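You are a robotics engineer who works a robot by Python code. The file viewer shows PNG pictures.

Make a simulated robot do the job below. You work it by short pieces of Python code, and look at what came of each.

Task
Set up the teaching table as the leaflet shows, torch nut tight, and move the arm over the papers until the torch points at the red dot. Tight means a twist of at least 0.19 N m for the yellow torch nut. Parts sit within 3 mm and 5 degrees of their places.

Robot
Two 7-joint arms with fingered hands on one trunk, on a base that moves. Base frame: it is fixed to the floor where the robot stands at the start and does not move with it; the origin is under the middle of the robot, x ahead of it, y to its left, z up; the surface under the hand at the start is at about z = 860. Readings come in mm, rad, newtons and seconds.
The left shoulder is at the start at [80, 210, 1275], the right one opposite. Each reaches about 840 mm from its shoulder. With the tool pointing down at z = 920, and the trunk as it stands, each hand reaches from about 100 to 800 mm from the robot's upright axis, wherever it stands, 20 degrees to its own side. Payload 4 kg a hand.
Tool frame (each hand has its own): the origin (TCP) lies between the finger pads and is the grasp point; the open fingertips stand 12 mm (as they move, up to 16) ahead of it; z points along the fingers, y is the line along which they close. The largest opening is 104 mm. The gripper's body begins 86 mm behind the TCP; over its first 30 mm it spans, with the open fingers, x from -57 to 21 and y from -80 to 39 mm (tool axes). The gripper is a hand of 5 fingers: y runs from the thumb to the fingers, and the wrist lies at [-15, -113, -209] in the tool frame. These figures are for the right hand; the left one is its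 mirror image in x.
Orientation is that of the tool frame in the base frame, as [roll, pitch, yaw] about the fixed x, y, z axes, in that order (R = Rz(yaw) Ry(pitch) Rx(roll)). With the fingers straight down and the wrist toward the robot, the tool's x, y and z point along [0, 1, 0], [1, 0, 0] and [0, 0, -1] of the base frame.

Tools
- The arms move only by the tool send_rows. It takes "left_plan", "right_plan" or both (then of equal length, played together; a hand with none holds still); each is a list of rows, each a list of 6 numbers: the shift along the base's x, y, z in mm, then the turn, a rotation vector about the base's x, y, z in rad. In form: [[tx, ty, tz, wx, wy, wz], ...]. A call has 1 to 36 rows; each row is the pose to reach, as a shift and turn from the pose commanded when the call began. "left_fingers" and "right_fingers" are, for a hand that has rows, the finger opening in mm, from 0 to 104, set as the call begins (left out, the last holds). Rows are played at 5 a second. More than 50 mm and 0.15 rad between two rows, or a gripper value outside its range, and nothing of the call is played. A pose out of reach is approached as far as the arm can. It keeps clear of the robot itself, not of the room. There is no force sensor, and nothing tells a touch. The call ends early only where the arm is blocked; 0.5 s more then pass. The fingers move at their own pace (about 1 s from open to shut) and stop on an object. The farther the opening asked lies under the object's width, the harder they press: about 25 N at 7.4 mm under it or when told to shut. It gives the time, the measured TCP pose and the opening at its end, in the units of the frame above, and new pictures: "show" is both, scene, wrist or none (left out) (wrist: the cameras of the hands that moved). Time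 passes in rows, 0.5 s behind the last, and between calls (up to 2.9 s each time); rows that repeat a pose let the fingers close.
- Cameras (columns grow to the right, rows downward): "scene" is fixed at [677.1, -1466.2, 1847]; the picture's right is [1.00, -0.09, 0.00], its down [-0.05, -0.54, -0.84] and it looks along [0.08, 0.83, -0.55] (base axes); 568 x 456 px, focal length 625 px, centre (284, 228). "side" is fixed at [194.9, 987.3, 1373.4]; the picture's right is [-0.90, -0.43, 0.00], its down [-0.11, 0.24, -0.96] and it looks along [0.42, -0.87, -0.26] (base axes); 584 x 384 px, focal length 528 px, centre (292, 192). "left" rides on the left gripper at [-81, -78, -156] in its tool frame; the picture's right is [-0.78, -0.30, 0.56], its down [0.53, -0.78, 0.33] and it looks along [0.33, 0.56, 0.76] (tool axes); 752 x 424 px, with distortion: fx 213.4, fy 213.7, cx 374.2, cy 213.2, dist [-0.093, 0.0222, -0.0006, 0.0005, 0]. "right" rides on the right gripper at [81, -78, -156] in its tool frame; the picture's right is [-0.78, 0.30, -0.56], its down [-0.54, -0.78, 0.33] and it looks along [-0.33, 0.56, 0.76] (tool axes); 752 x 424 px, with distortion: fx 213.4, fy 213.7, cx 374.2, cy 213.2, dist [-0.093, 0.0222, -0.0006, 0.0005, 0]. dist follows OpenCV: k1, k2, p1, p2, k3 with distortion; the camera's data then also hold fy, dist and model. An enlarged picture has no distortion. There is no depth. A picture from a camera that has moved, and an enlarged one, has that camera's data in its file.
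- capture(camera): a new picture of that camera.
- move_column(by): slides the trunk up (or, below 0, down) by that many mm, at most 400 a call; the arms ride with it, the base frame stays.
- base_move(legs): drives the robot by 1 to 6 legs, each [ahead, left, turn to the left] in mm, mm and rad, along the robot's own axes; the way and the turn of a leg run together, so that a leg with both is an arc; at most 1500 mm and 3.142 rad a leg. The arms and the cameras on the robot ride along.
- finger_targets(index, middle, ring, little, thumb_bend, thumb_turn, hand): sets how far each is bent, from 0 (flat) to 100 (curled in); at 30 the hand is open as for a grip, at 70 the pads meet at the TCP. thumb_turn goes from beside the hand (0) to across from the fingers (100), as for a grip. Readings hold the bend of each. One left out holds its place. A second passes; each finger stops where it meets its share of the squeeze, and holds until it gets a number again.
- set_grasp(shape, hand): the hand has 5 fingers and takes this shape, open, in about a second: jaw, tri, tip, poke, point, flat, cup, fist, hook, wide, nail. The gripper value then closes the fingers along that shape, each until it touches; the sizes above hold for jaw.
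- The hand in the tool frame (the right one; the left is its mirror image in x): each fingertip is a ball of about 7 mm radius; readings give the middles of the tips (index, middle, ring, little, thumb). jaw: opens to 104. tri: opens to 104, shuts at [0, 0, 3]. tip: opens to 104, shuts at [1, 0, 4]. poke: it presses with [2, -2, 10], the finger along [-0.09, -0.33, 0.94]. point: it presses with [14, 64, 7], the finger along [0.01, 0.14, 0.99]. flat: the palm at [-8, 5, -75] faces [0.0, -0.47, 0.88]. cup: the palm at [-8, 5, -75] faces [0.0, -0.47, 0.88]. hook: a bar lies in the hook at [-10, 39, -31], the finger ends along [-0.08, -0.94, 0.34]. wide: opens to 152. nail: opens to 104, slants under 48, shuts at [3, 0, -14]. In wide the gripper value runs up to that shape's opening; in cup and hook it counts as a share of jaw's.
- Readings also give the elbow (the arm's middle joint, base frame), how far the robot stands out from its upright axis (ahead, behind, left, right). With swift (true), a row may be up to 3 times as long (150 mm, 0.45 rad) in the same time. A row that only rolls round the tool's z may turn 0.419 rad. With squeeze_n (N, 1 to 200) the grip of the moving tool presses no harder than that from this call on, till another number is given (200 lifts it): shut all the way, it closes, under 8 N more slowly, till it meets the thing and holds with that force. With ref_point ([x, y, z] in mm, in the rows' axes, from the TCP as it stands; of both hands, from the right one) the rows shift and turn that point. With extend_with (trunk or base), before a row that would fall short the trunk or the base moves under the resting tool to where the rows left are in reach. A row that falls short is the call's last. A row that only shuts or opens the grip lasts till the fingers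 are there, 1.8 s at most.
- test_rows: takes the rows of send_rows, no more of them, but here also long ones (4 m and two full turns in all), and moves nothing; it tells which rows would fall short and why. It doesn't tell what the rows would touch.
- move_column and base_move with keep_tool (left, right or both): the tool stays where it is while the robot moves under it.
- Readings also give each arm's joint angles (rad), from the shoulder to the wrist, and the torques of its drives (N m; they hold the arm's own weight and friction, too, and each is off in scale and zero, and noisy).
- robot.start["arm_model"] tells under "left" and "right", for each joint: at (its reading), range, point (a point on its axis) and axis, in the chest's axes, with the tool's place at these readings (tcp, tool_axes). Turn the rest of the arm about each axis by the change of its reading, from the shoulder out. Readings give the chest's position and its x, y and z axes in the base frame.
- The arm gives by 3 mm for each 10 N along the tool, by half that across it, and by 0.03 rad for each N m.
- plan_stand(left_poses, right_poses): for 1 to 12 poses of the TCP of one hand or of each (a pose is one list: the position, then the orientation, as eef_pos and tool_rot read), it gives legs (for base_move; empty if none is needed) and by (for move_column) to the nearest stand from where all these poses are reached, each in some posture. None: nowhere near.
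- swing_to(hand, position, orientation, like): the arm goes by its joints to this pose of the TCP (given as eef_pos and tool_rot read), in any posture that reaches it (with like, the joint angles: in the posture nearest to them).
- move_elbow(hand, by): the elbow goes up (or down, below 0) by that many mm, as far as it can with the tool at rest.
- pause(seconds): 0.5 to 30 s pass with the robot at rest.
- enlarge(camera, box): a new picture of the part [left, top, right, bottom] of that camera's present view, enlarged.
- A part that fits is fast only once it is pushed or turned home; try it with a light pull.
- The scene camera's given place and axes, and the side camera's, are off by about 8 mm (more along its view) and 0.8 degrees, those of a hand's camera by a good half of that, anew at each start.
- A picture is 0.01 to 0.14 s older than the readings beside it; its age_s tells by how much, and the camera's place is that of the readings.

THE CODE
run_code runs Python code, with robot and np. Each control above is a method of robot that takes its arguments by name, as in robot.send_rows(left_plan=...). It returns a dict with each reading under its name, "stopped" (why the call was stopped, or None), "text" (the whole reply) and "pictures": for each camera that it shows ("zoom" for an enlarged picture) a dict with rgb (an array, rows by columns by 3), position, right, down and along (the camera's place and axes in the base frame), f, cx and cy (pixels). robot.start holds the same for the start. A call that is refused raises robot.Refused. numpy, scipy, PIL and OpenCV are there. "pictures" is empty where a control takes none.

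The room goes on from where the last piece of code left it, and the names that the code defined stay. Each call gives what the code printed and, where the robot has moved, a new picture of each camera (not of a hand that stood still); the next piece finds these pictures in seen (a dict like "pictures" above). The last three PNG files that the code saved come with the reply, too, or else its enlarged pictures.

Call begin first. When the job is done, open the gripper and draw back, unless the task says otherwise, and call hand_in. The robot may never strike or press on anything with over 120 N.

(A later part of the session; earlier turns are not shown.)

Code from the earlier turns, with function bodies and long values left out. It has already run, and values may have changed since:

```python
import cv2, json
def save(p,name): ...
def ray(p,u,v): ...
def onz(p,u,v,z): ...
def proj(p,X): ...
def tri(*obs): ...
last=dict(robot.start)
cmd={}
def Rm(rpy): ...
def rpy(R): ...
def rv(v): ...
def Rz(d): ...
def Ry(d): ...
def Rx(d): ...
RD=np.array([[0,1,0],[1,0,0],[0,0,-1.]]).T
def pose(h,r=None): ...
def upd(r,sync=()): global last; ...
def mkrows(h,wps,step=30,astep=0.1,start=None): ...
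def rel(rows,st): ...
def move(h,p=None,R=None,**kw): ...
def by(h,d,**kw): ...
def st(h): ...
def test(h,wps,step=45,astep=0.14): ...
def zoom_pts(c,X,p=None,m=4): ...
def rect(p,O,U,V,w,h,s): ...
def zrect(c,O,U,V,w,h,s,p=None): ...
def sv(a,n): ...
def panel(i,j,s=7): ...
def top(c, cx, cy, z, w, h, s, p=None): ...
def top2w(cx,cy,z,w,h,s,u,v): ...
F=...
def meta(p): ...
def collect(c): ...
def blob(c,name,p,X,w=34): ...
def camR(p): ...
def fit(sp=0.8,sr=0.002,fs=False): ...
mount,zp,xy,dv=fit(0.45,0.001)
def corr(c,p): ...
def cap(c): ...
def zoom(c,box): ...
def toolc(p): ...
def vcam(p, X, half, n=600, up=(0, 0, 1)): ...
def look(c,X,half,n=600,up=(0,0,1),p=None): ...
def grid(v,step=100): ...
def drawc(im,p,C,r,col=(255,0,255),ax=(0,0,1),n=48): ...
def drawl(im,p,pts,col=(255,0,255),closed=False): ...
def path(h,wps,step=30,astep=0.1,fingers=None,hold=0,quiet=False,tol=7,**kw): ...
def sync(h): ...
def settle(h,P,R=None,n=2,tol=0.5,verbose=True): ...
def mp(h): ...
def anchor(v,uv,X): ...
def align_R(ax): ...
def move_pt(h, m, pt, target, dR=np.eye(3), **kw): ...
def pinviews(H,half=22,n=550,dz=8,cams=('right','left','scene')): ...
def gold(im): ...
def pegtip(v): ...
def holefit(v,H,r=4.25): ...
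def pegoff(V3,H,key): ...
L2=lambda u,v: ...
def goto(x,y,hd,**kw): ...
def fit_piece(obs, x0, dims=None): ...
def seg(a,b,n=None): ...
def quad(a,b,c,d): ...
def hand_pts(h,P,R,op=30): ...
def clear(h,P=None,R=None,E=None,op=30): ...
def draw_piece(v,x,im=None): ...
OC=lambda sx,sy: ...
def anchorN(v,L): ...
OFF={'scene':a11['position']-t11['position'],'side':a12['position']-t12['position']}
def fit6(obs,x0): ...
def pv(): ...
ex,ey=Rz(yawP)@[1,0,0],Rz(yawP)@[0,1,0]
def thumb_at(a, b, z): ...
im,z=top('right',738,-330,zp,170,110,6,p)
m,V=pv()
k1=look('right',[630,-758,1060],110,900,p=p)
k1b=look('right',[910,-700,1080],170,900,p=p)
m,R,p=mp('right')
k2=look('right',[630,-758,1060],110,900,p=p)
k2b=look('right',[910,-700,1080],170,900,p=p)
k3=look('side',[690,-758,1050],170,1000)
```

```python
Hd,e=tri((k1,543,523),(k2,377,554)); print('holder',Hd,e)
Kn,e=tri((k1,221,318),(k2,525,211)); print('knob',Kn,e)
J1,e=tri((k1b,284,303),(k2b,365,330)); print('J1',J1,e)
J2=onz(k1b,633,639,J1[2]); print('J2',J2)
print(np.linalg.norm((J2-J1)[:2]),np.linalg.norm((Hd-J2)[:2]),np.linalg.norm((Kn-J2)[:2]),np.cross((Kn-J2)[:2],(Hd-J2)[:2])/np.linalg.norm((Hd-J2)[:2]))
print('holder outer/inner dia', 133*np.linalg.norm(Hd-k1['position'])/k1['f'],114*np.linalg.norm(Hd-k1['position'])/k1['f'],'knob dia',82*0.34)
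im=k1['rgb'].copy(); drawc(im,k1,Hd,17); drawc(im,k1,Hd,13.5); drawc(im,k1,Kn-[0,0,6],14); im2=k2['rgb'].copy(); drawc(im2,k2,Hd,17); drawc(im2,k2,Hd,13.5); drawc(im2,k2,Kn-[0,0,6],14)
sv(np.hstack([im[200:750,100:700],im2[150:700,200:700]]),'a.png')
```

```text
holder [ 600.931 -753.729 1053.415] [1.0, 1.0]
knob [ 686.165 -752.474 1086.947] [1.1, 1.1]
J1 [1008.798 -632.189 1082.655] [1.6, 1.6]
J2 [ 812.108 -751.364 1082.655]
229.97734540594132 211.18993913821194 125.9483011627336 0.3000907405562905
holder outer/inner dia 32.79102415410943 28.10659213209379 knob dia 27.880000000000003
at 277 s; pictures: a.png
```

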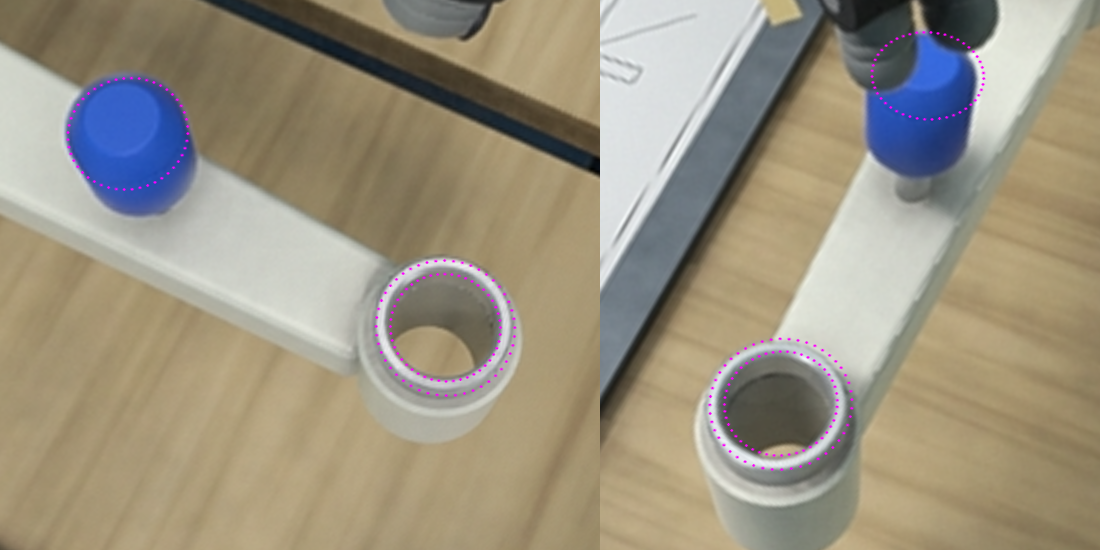

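```python
L1,L2_,LK=230.,210.5,125.6
u=lambda a:np.array([np.cos(np.radians(a)),np.sin(np.radians(a))])
def ik(P):
    d=np.array(P[:2])-J1[:2]; D=np.linalg.norm(d); t1=np.degrees(np.arctan2(d[1],d[0])+np.arccos((L1**2+D**2-L2_**2)/(2*L1*D)))%360
    e=np.array(P[:2])-J1[:2]-L1*u(t1); return np.array([t1,np.degrees(np.arctan2(e[1],e[0]))%360])
def knob(t): return J1[:2]+L1*u(t[0])+LK*u(t[1])
t_0=np.array([np.degrees(np.arctan2(*(J2-J1)[1::-1]))%360,np.degrees(np.arctan2(*(Hd-J2)[1::-1]))%360]); t_f=ik(F['red']); print(t_0,t_f,knob(t_0),knob(t_f))
def kpose(t,z=1072): 
    R=Rz(35+t[1]-t_0[1])@RD; return np.r_[knob(t),z]-R@[0,-0.5,0],R
P,R=kpose(t_0)
path('right',[(P+[0,0,60],R),(P,R)],step=15,fingers=52,hold=1)
m,R,p=mp('right'); print(R.T@(Kn-m)); a=look('right',m,50,500,p=p)['rgb']
by('right',[0,0,0],fingers=0,hold=4,squeeze_n=14); print(last['right_fingertips'])
path('right',[kpose(t_0+(t_f-t_0)*s) for s in np.linspace(0.02,0.2,10)],hold=1); print(last['right_fingertips'])
m,R,p=mp('right'); sv(np.hstack([a,look('right',m,50,500,p=p)['rgb']]),'a.png')
```

```text
[211.212 180.642] [179.461 102.673] [ 686.497 -752.782] [ 751.254 -507.487]
right t 279.8 pos [ 687.  -753.7 1074.5] err [ 0.1 -1.2  2.5] rerr [ 0.    -0.004 -0.003] grip 50.7 q [ 1.48  1.2  -1.28  1.7   1.52 -1.31 -0.48] elb [321.4, -884.0, 1183.1]
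[  1.53    0.553 -11.912]
right t 282.3 pos [ 687.3 -753.4 1074.9] err [ 0.4 -0.9  2.9] rerr [ 0.001 -0.002 -0.004] grip 17.9 q [ 1.48  1.2  -1.28  1.7   1.52 -1.31 -0.48] elb [321.4, -884.0, 1183.1]
[[10.2, 16.9, 4.7], [-8.8, 13.9, 3.1], [-25.3, -6.3, -63.1], [-35.5, -7.1, -69.2], [-0.8, -19.1, 2.9]]
right t 284.7 pos [ 675.5 -697.3 1073.4] err [-3.7 -1.   1.4] rerr [-0.002  0.003  0.003] grip 17.9 q [ 1.46  1.18 -1.38  1.97  1.22 -1.25  0.08] elb [325.5, -881.1, 1185.4]
[[9.6, 16.0, 4.1], [-8.8, 13.9, 3.1], [-24.5, -4.6, -66.3], [-37.3, -4.5, -70.8], [-0.8, -19.1, 2.9]]
at 285 s; pictures: scene, right, side, a.png
```

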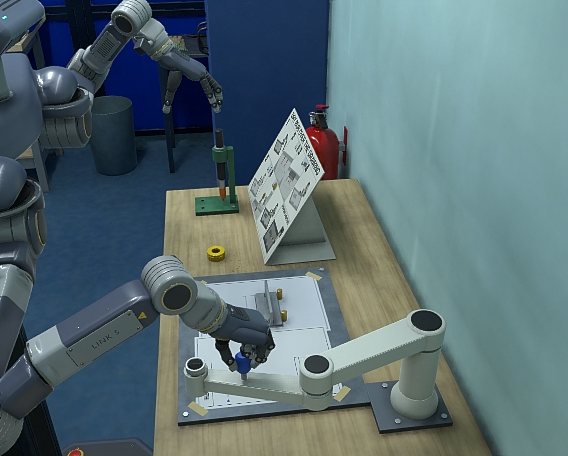

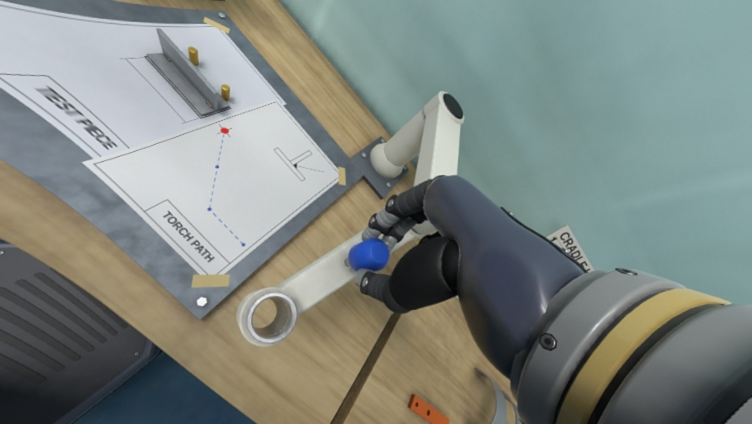

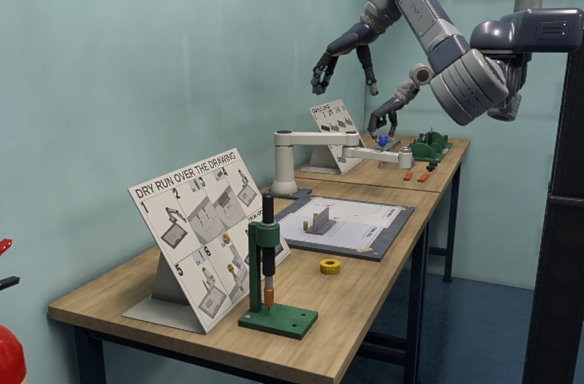

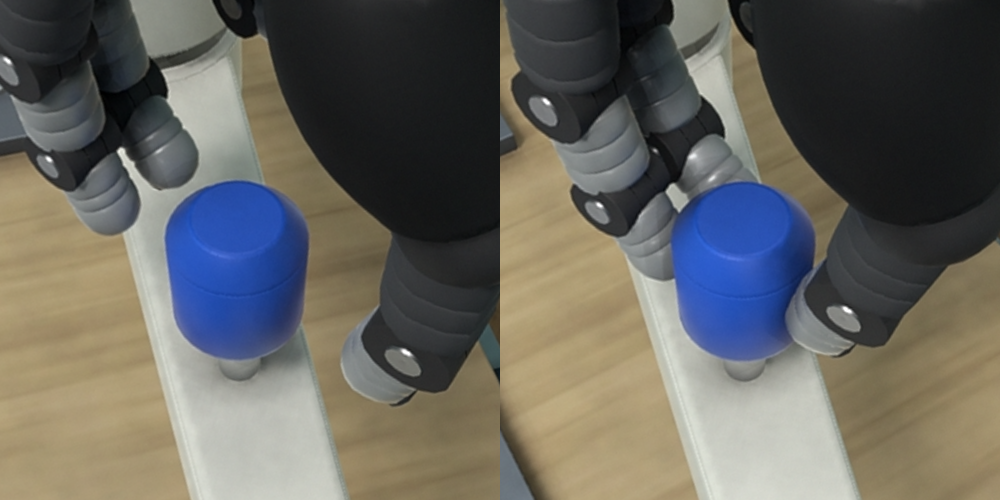

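```python
path('right',[kpose(t_0+(t_f-t_0)*s) for s in np.linspace(0.225,1,32)],hold=2); print(last['right_fingertips'])
m,R,p=mp('right'); HR=np.r_[F['red'][:2],Hd[2]]
v=look('right',HR,60,600,p=p); im=grid(v); drawc(im,v,HR,16.5); sv(im,'a.png')
```

```text
right t 291.6 pos [ 749.6 -505.2 1074.1] err [-2.   2.6  2.1] rerr [-0.005  0.004  0.   ] grip 17.3 q [ 0.37  1.4  -1.49  1.64  0.8  -1.91  1.87] elb [584.4, -731.2, 1250.7]
[[9.5, 16.9, 5.4], [-9.7, 14.4, 4.2], [-24.5, -4.6, -66.3], [-37.3, -4.5, -70.8], [-0.8, -19.1, 2.9]]
at 292 s; pictures: scene, right, side, a.png
```

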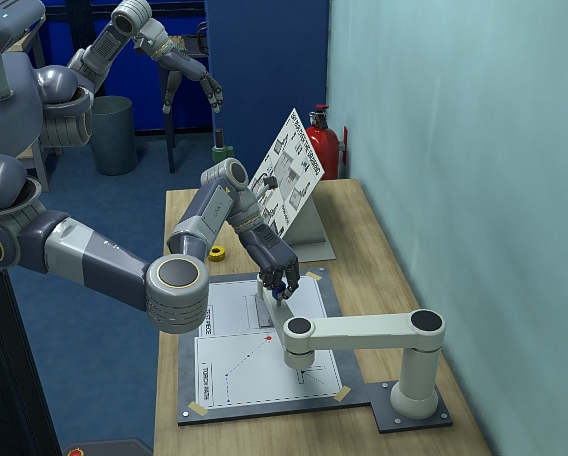

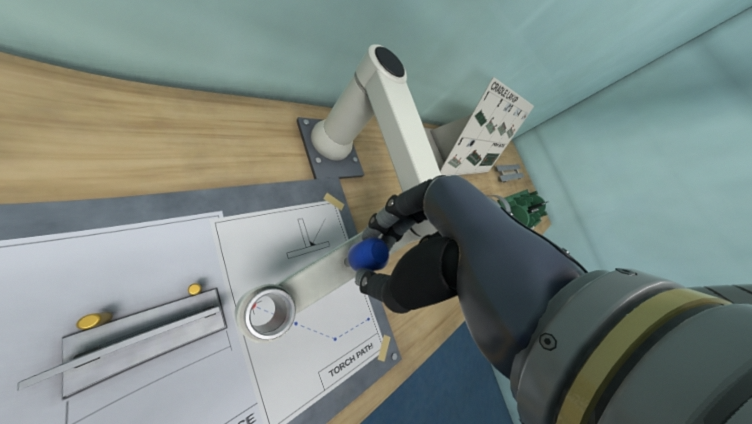

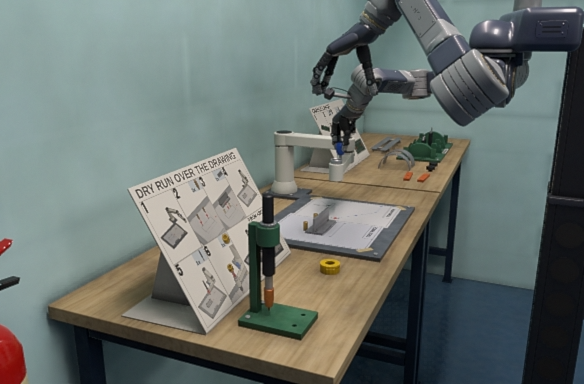

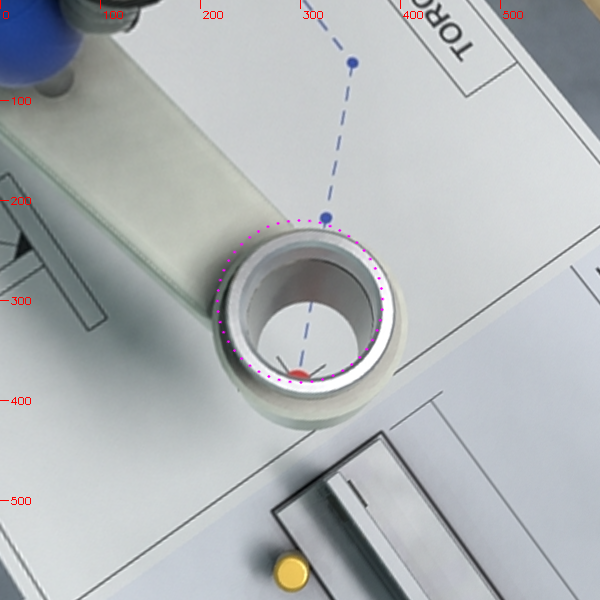

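```python
by('right',[0,0,0],fingers=52,hold=3,quiet=True)
by('right',[0,0,50],step=12,hold=1)
m,R,p=mp('right'); h1v=look('right',HR,40,500,p=p)
path('right',[([680,-560,1240],RD)],hold=1)
m,R,p=mp('right'); h2v=look('right',HR,40,500,p=p); h3v=look('left',HR,40,500)
sv(np.hstack([grid(h1v),grid(h2v),grid(h3v)]),'a.png')
move('left',[560,50,1290],RD)
r=goto(220,-90,0)
st('left');st('right')
```

```text
right t 295.9 pos [ 750.5 -508.  1122. ] err [-1.1 -0.2  0. ] rerr [-0.005  0.005  0.002] grip 52.6 q [ 0.38  1.61 -1.49  1.64  1.   -1.9   1.89] elb [584.4, -736.1, 1308.2]
right t 298.3 pos [ 679.1 -561.3 1237.2] err [-0.9 -1.3 -2.8] rerr [-0.002  0.004  0.   ] grip 52.6 q [ 0.89  1.77 -1.05  1.99  1.38 -1.68  1.08] elb [487.1, -845.3, 1346.6]
left t 300.4 pos [ 560.8   47.9 1289.2] err [ 0.8 -2.1 -0.8] rerr [ 0.001 -0.004 -0.001] grip 103.7 q [ 1.71  1.49 -0.67  1.8   1.66 -1.82  0.09] elb [258.2, 105.5, 1267.6]
[225.0, -78.7, 0.01] [513.0, 270.0, 559.0, 519.0]
left t 303.3 pos [ 548.8  367.7 1290. ] err [-0.5  0.   1.7] rerr [-0.001 -0.    -0.   ] grip 103.7 q [ 1.71  1.49 -0.67  1.8   1.66 -1.82  0.09] elb [246.8, 423.3, 1267.4]
right t 303.3 pos [ 670.4 -240.3 1238.5] err [ 0.2  0.5 -0.6] rerr [-0.     0.     0.001] grip 52.6 q [ 0.9   1.75 -1.08  2.    1.36 -1.66  1.08] elb [477.0, -529.4, 1349.7]
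at 303 s; pictures: scene, right, left, side, a.png
```

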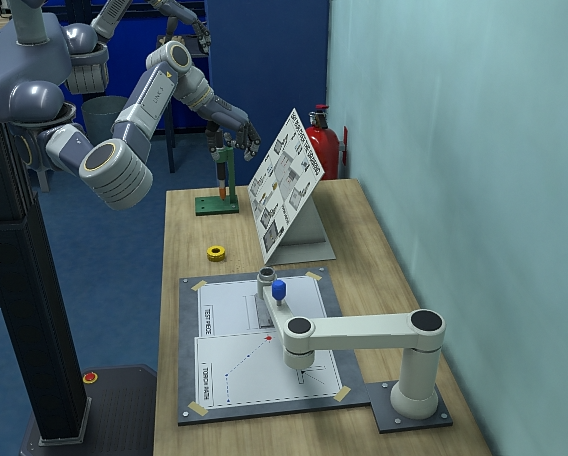

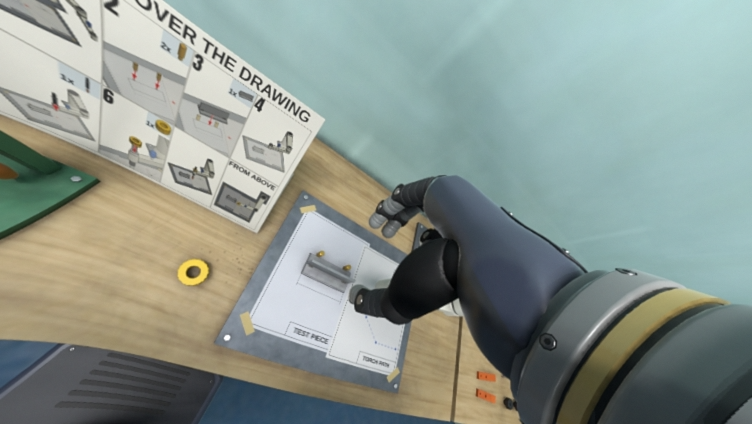

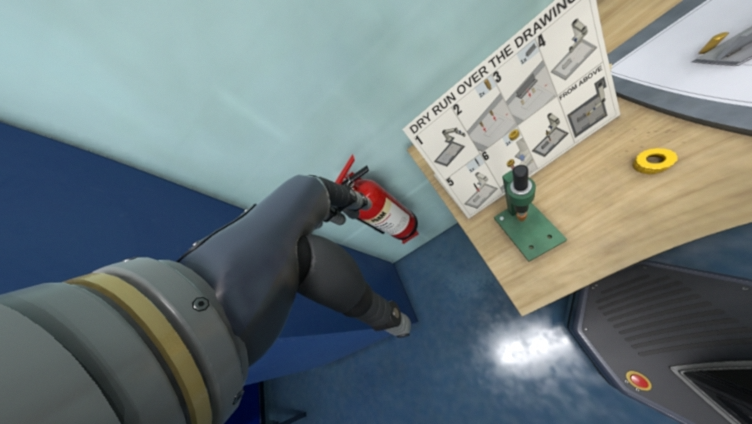

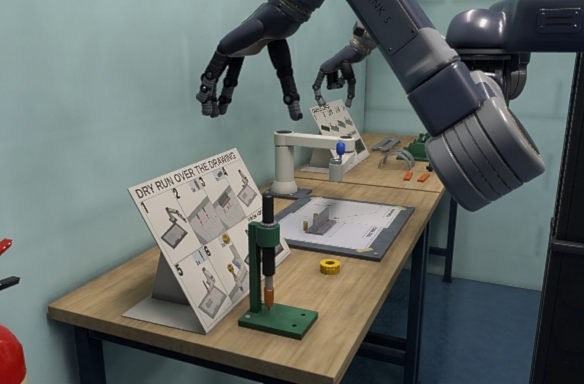

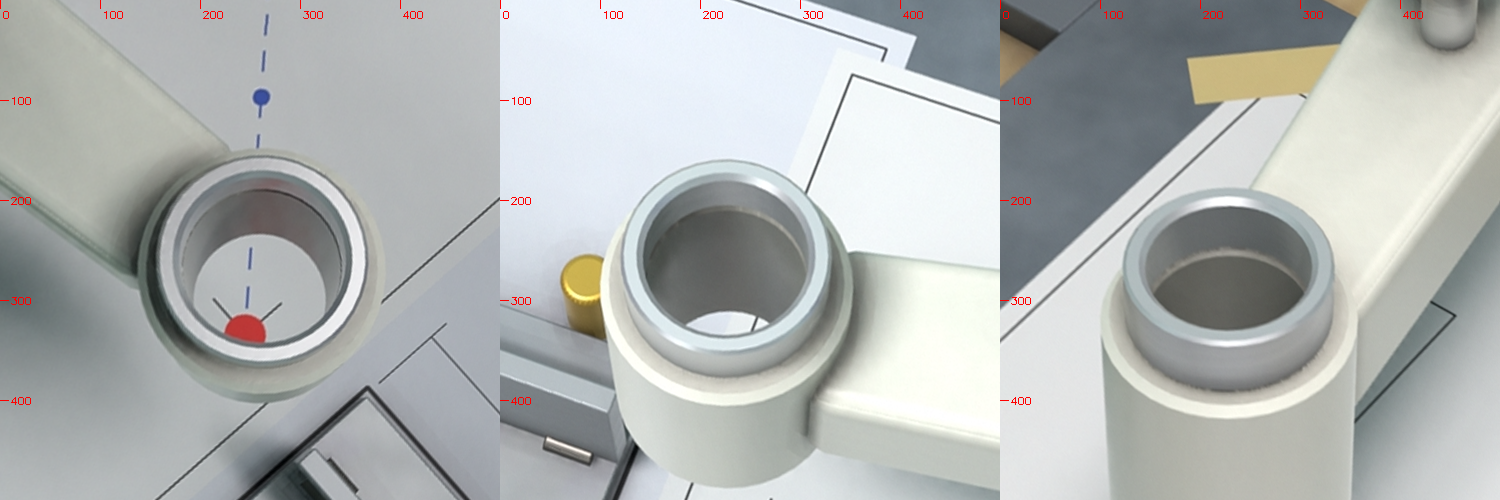

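```python
HD,e=tri((h1v,262,260),(h2v,226,255),(h3v,228,268)); print(HD,e)
RT=Rz(25)@RD
tl=look('left',[637,180,1080],50,500)
path('right',[([620,0,1230],RT),([630,140,1170],RT)],hold=1,fingers=46)
m,R,p=mp('right'); tr=look('right',[637,180,1080],50,500,p=p)
ts=look('side',[637,180,1000],140,1000)
sv(np.hstack([grid(tl),grid(tr)]),'a.png'); sv(grid(ts)[:,300:700],'b.png')
```

```text
[ 732.233 -421.321 1051.525] [1.0, 1.2, 1.6]
right t 306.9 pos [ 631.1  140.8 1171.9] err [1.1 0.8 1.9] rerr [-0.003  0.002 -0.002] grip 46.5 q [-0.3   1.75 -1.51  1.38  1.12 -1.47  1.27] elb [591.3, -216.9, 1357.6]
at 307 s; pictures: scene, right, side, a.png, b.png
```

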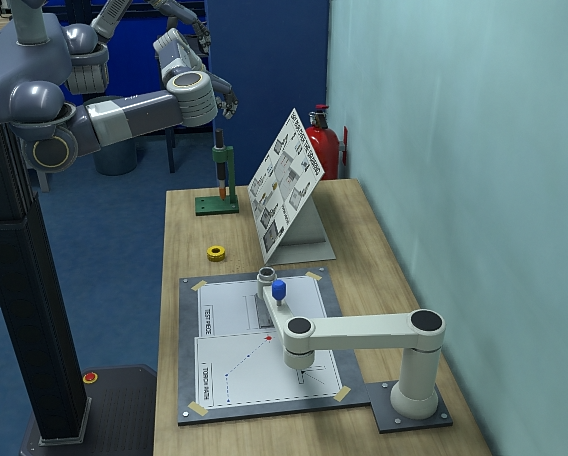

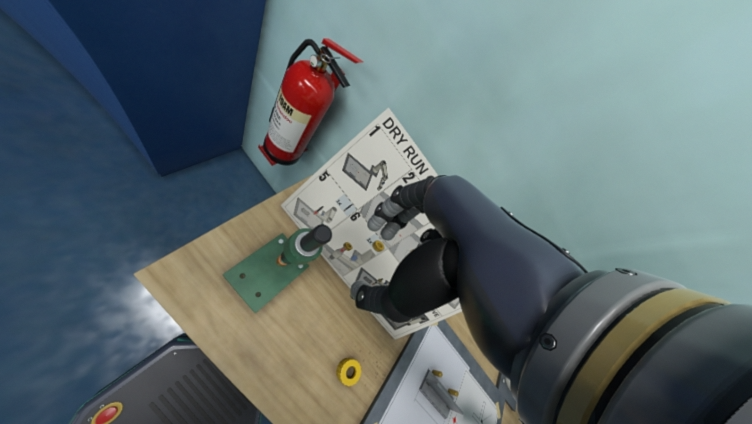

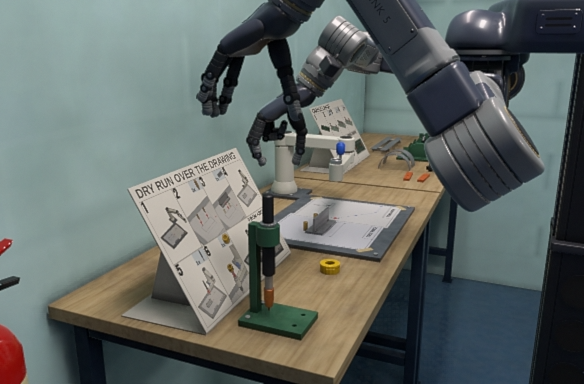

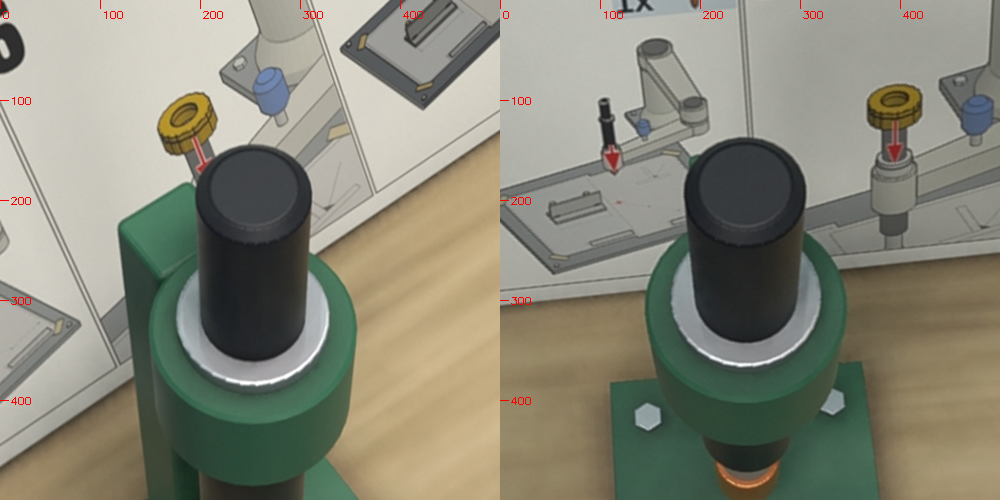

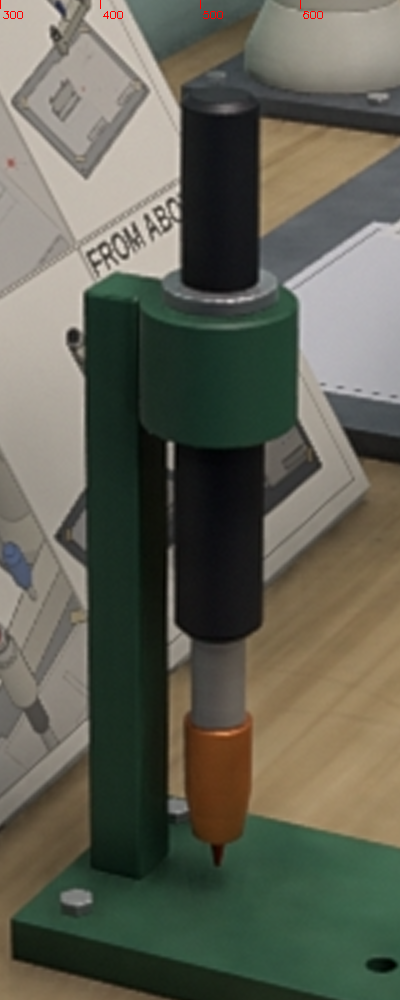

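```python
TT,e=tri((tl,254,187),(tr,245,186)); print('top',TT,e)
FL,e=tri((tl,253,316),(tr,246,297)); print('flange',FL,e)
a=anchor(ts,(521,98),TT)
def zat(v,uv,xy):
    o,d=ray(v,*uv); t=((np.array(xy[:2])-o[:2])@d[:2])/(d[:2]@d[:2]); X=o+t*d; return X[2],t/v['f']
for n,uv in dict(flangetop=(520,285),ringtop=(520,295),ringbot=(519,415),bodyend=(519,620),nozzletop=(518,714),nozzleend=(518,833),tip=(518,866)).items(): print(n,np.round(zat(a,uv,TT),2))
GT=np.r_[TT[:2],TT[2]-20]-RT@[0,-0.7,0]
path('right',[(GT+[0,0,45],RT),(GT+[0,0,8],RT)],step=15,hold=1)
m,R,p=mp('right'); print(R.T@(TT-m))
move('right',cmd['right'][0]+(GT-m),step=5,hold=1)
m,R,p=mp('right'); print(R.T@(TT-m)); v=look('right',TT,45,600,p=p); im=grid(v); drawc(im,v,TT-[0,0,3],11); sv(im,'a.png')
```

```text
top [ 635.012  180.864 1110.536] [1.0, 1.0]
flange [ 635.59   180.692 1055.023] [1.0, 1.0]
flangetop [1057.82    0.27]
ringtop [1054.94    0.27]
ringbot [1019.85    0.28]
bodyend [957.66   0.28]
nozzletop [928.14   0.29]
nozzleend [889.82   0.29]
tip [879.     0.29]
right t 308.6 pos [ 635.8  181.  1098.3] err [ 0.2 -0.2 -0.2] rerr [-0.002  0.001  0.001] grip 46.5 q [-0.44  1.6  -1.62  1.22  1.   -1.33  1.31] elb [584.6, -179.2, 1320.1]
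[ -0.674  -1.842 -12.488]
right t 309.3 pos [ 637.   182.  1091.1] err [2.1 1.9 0.1] rerr [-0.002  0.001 -0.001] grip 46.5 q [-0.44  1.59 -1.63  1.22  0.98 -1.33  1.32] elb [583.1, -174.5, 1317.6]
[  0.025  -0.816 -19.437]
at 309 s; pictures: scene, right, side, a.png
```

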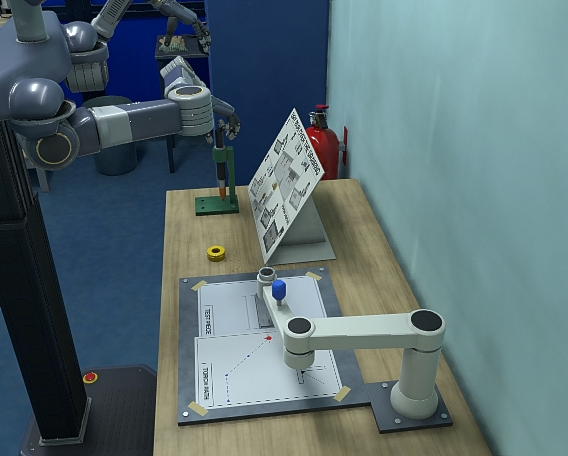

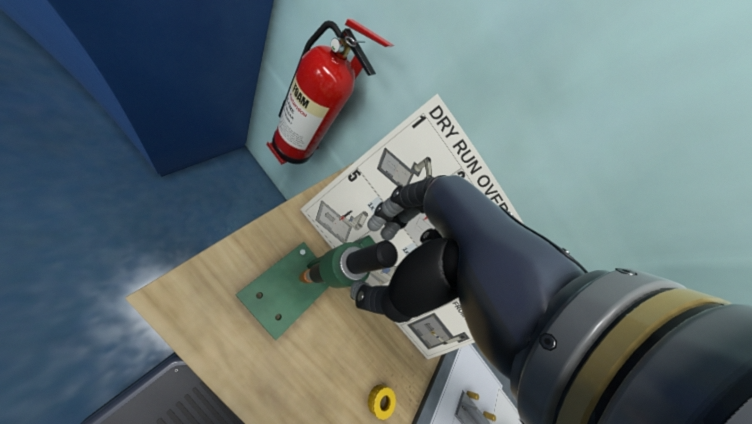

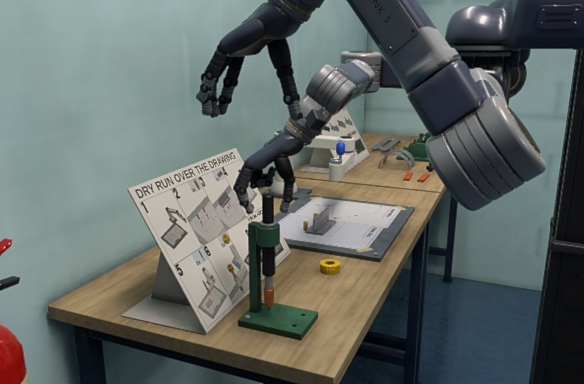

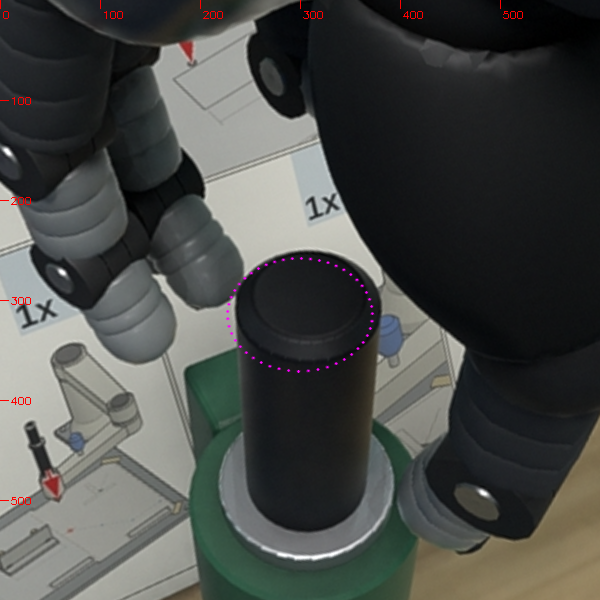

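```python
by('right',[-0.5,-1.2,0],hold=1,quiet=True)
by('right',[0,0,0],fingers=0,hold=4,squeeze_n=18); print(last['right_fingertips'])
by('right',[0,0,30],step=6,hold=1); print(last['right_fingertips'])
m,R,p=mp('right')
sv(np.hstack([look('right',m,45,700,p=p)['rgb'],look('side',[637,180,1030],140,700)['rgb'][:,200:500],look('scene',[645,180,1030],140,700)['rgb'][:,200:500]]),'a.png')
```

```text
right t 312.5 pos [ 636.1  179.6 1090.2] err [ 1.7  0.7 -0.8] rerr [-0.002  0.001 -0.001] grip 14.8 q [-0.43  1.58 -1.63  1.23  0.98 -1.33  1.33] elb [585.4, -180.3, 1316.7]
[[8.7, 12.4, 3.4], [-9.2, 10.3, 2.8], [-23.8, -7.0, -62.9], [-35.8, -8.0, -68.5], [-0.7, -16.9, 2.8]]
right t 313.8 pos [ 635.4  180.1 1120.8] err [ 1.   1.2 -0.2] rerr [-0.002  0.001 -0.001] grip 13.5 q [-0.43  1.63 -1.58  1.23  1.01 -1.38  1.29] elb [585.6, -180.1, 1334.8]
[[7.5, 14.4, 2.6], [-8.9, 9.6, 4.4], [-24.7, -5.5, -65.9], [-36.9, -5.0, -71.0], [1.2, -15.5, 2.6]]
at 314 s; pictures: scene, right, side, a.png
```

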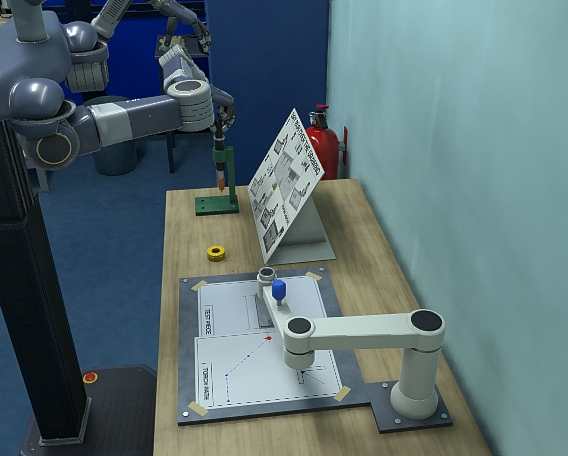

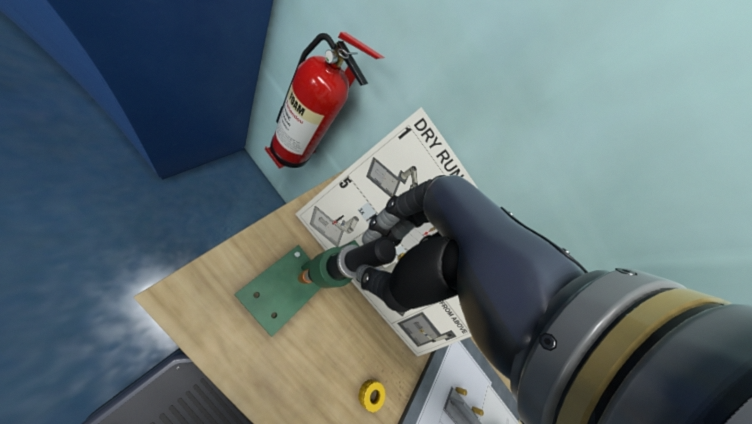

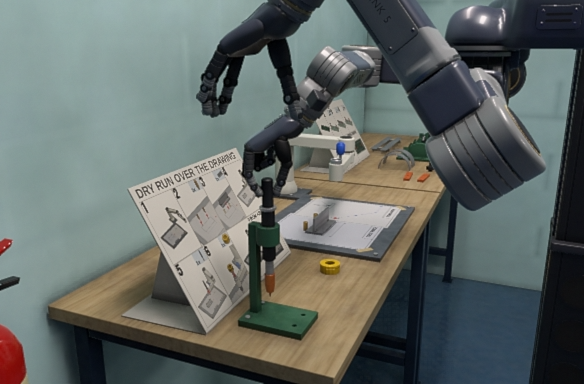

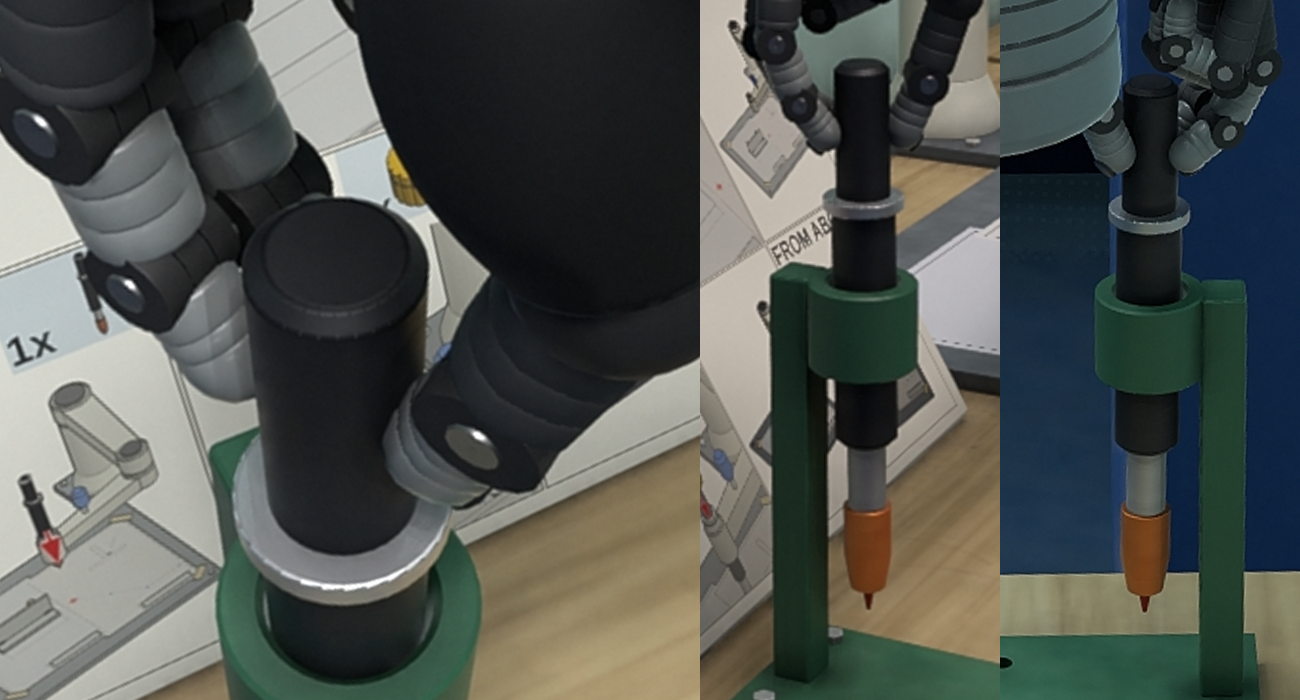

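```python
by('left',[-20,70,0],quiet=True)
by('right',[0,0,90],step=10,hold=0); print(last['right_fingertips'])
m,R,p=mp('right'); a=[look('side',[637,180,1130],160,700)['rgb'][:,200:500],look('scene',[645,180,1130],160,700)['rgb'][:,200:500]]
by('right',[0,0,75],step=10,hold=2); print(last['right_fingertips'])
m,R,p=mp('right')
sv(np.hstack(a+[look('right',m,45,700,p=p)['rgb'],look('side',[637,180,1170],160,700)['rgb'][:,200:500],look('scene',[645,180,1170],160,700)['rgb'][:,200:500]]),'a.png')
```

```text
right t 317.1 pos [ 634.   178.9 1209. ] err [-0.4  0.  -2. ] rerr [-0.003  0.002 -0.   ] grip 12.7 q [-0.44  1.77 -1.47  1.18  1.11 -1.5   1.19] elb [580.4, -179.0, 1371.7]
[[8.1, 12.7, 2.8], [-9.6, 10.5, 3.6], [-24.7, -5.5, -65.9], [-36.9, -5.0, -71.0], [-0.8, -15.7, 1.4]]
right t 319.2 pos [ 633.1  178.8 1284.3] err [-1.3 -0.1 -1.7] rerr [-0.003  0.002 -0.   ] grip 12.6 q [-0.48  1.88 -1.39  1.07  1.18 -1.59  1.08] elb [567.6, -169.8, 1406.5]
[[7.7, 12.7, 3.3], [-8.6, 9.5, 4.2], [-24.7, -5.5, -65.9], [-36.9, -5.0, -71.0], [-1.2, -15.8, 2.7]]
at 319 s; pictures: scene, right, left, side, a.png
```

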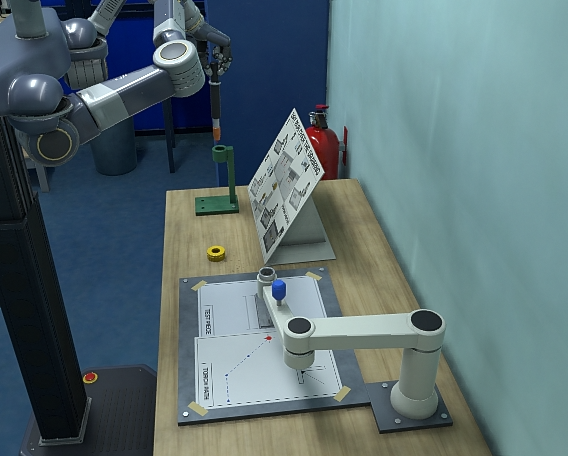

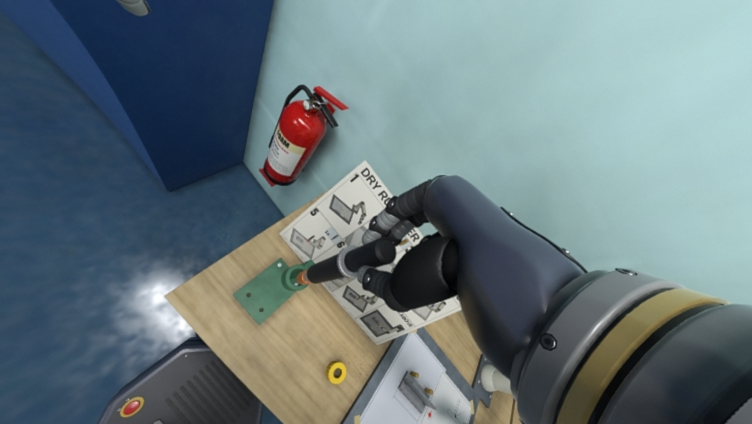

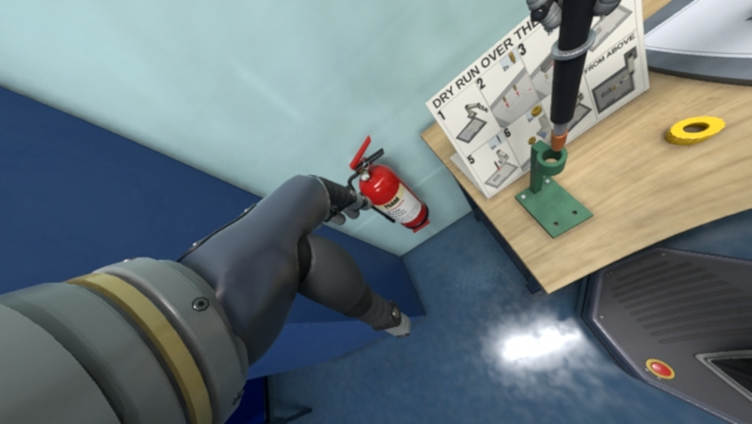

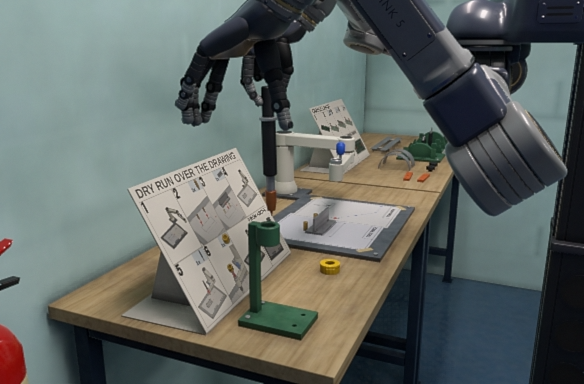

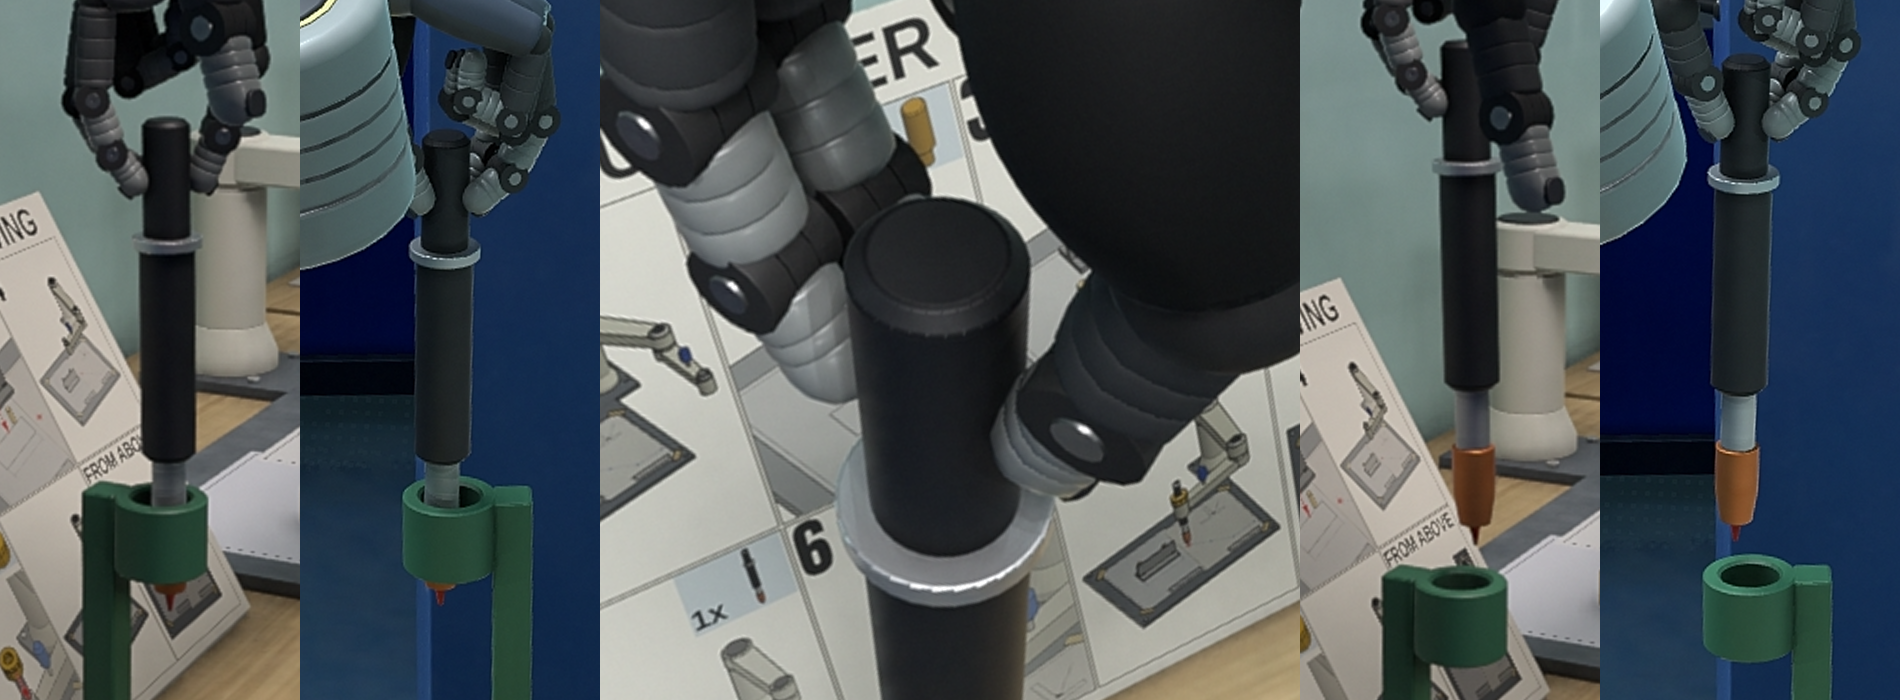

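```python
path('right',[([630,120,1292],RT),([660,-150,1292],RT),([HD[0]+3,HD[1],1290],RT)],step=20,hold=3); print(last['right_fingertips'])
path('left',[([540,200,1250],Rz(-20)@RD),([620,-90,1100],Rz(-60)@RD)],hold=1)
def tviews(zc=1160,half=150,n=900):
    m,R,p=mp('right'); C=np.r_[HD[:2],zc]; w=slice(n//2-n//5,n//2+n//5)
    V=[look('right',np.r_[HD[:2],zc-40],60,n,p=p),look('left',C,half,n),look('scene',C-OFF['scene'],half,n)]
    sv(np.hstack([grid(v)[:,:] if False else grid2(v,w) for v in V]),'a.png'); print('tcp',m); return m,V
def grid2(v,w):
    im=v['rgb'].copy()
    for x in range(0,im.shape[1],50):
        cv2.line(im,(x,0),(x,8),(255,0,0),1); cv2.putText(im,str(x),(x+2,18),0,0.35,(255,0,0),1)
    return im[:,w]
m,V=tviews()
```

```text
right t 327.1 pos [ 733.2 -422.5 1287.1] err [-2.  -1.2 -2.9] rerr [-0.002  0.001 -0.   ] grip 11.9 q [ 1.1   1.52 -0.81  1.45  1.49 -1.68 -0.12] elb [431.0, -560.4, 1295.9]
[[9.0, 12.8, 3.7], [-7.0, 8.4, 3.8], [-24.7, -5.5, -65.9], [-36.9, -5.0, -71.0], [-1.2, -15.8, 2.7]]
left t 332.5 pos [ 616.4  -90.  1101.7] err [-3.6  0.   1.7] rerr [-0.002  0.002  0.006] grip 103.7 q [ 0.57  1.31 -1.41  2.    1.18 -1.21  0.35] elb [529.6, 302.7, 1235.6]
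tcp [ 733.082 -424.591 1288.471]
at 332 s; pictures: scene, right, left, side, a.png
```

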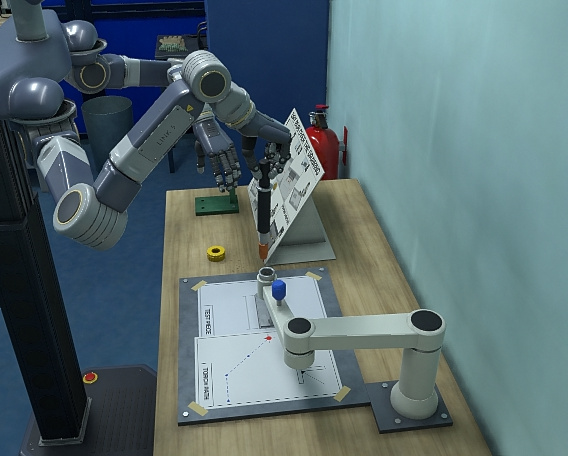

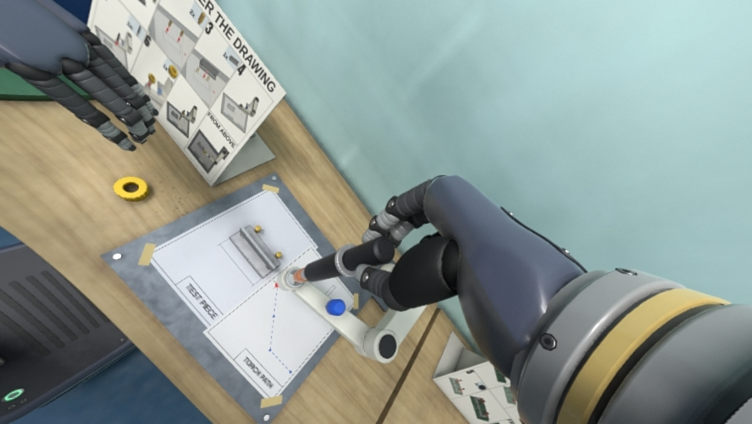

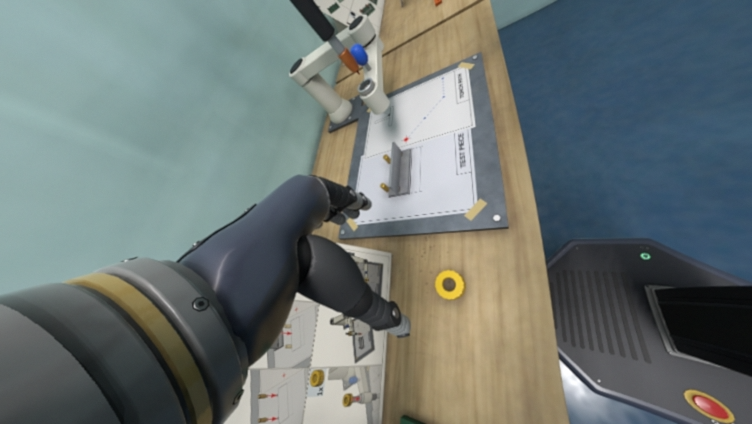

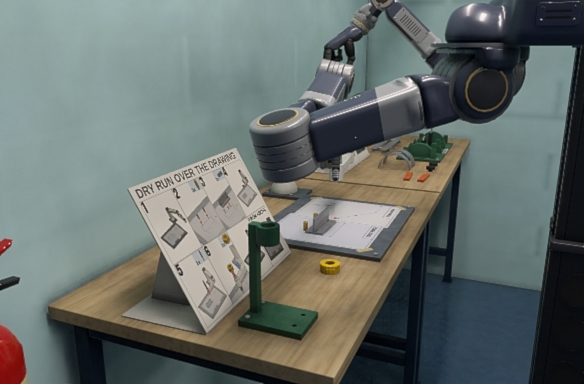

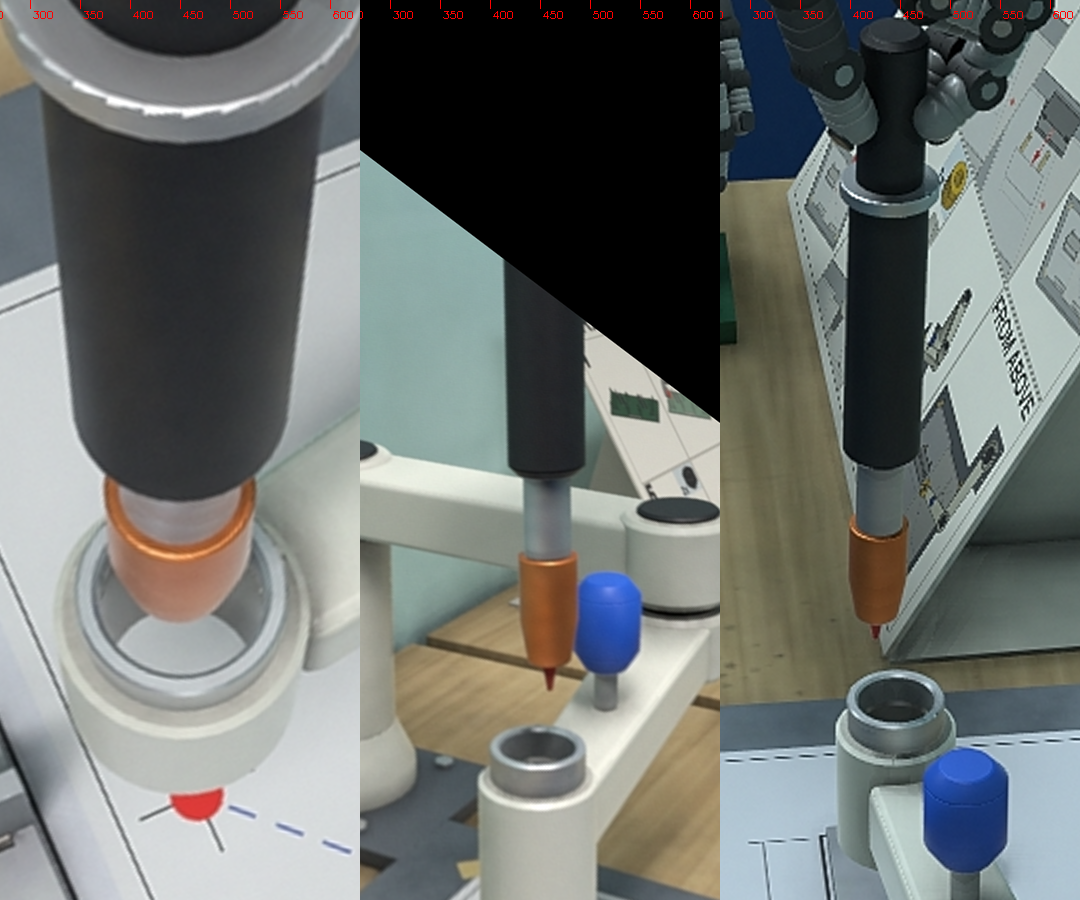

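```python
AV=[anchor(V[0],(451,605),HD),anchor(V[1],(448,745),HD),anchor(V[2],(445,696),HD)]
print([a['position']-v['position'] for a,v in zip(AV,V)])
nz,e=tri((AV[0],442,583),(AV[1],459,663),(AV[2],427,615)); print('nozzle end',nz-HD,e)
nt,e=tri((AV[0],450,493),(AV[1],458,555),(AV[2],429,522)); print('nozzle top',nt-HD,e)
p=cap('right'); vt=look('right',m+[0,0,20],30,500,p=p); sv(grid(vt),'a.png')
```

```text
[array([ 2.673, -0.785,  0.748]), array([-0.786,  0.258, -1.306]), array([-6.435, -2.781, -4.183])]
nozzle end [-5.661  2.936 33.205] [0.9, 0.6, 0.4]
nozzle top [-4.798  1.909 72.095] [0.9, 0.7, 0.6]
at 332 s; pictures: a.png
```

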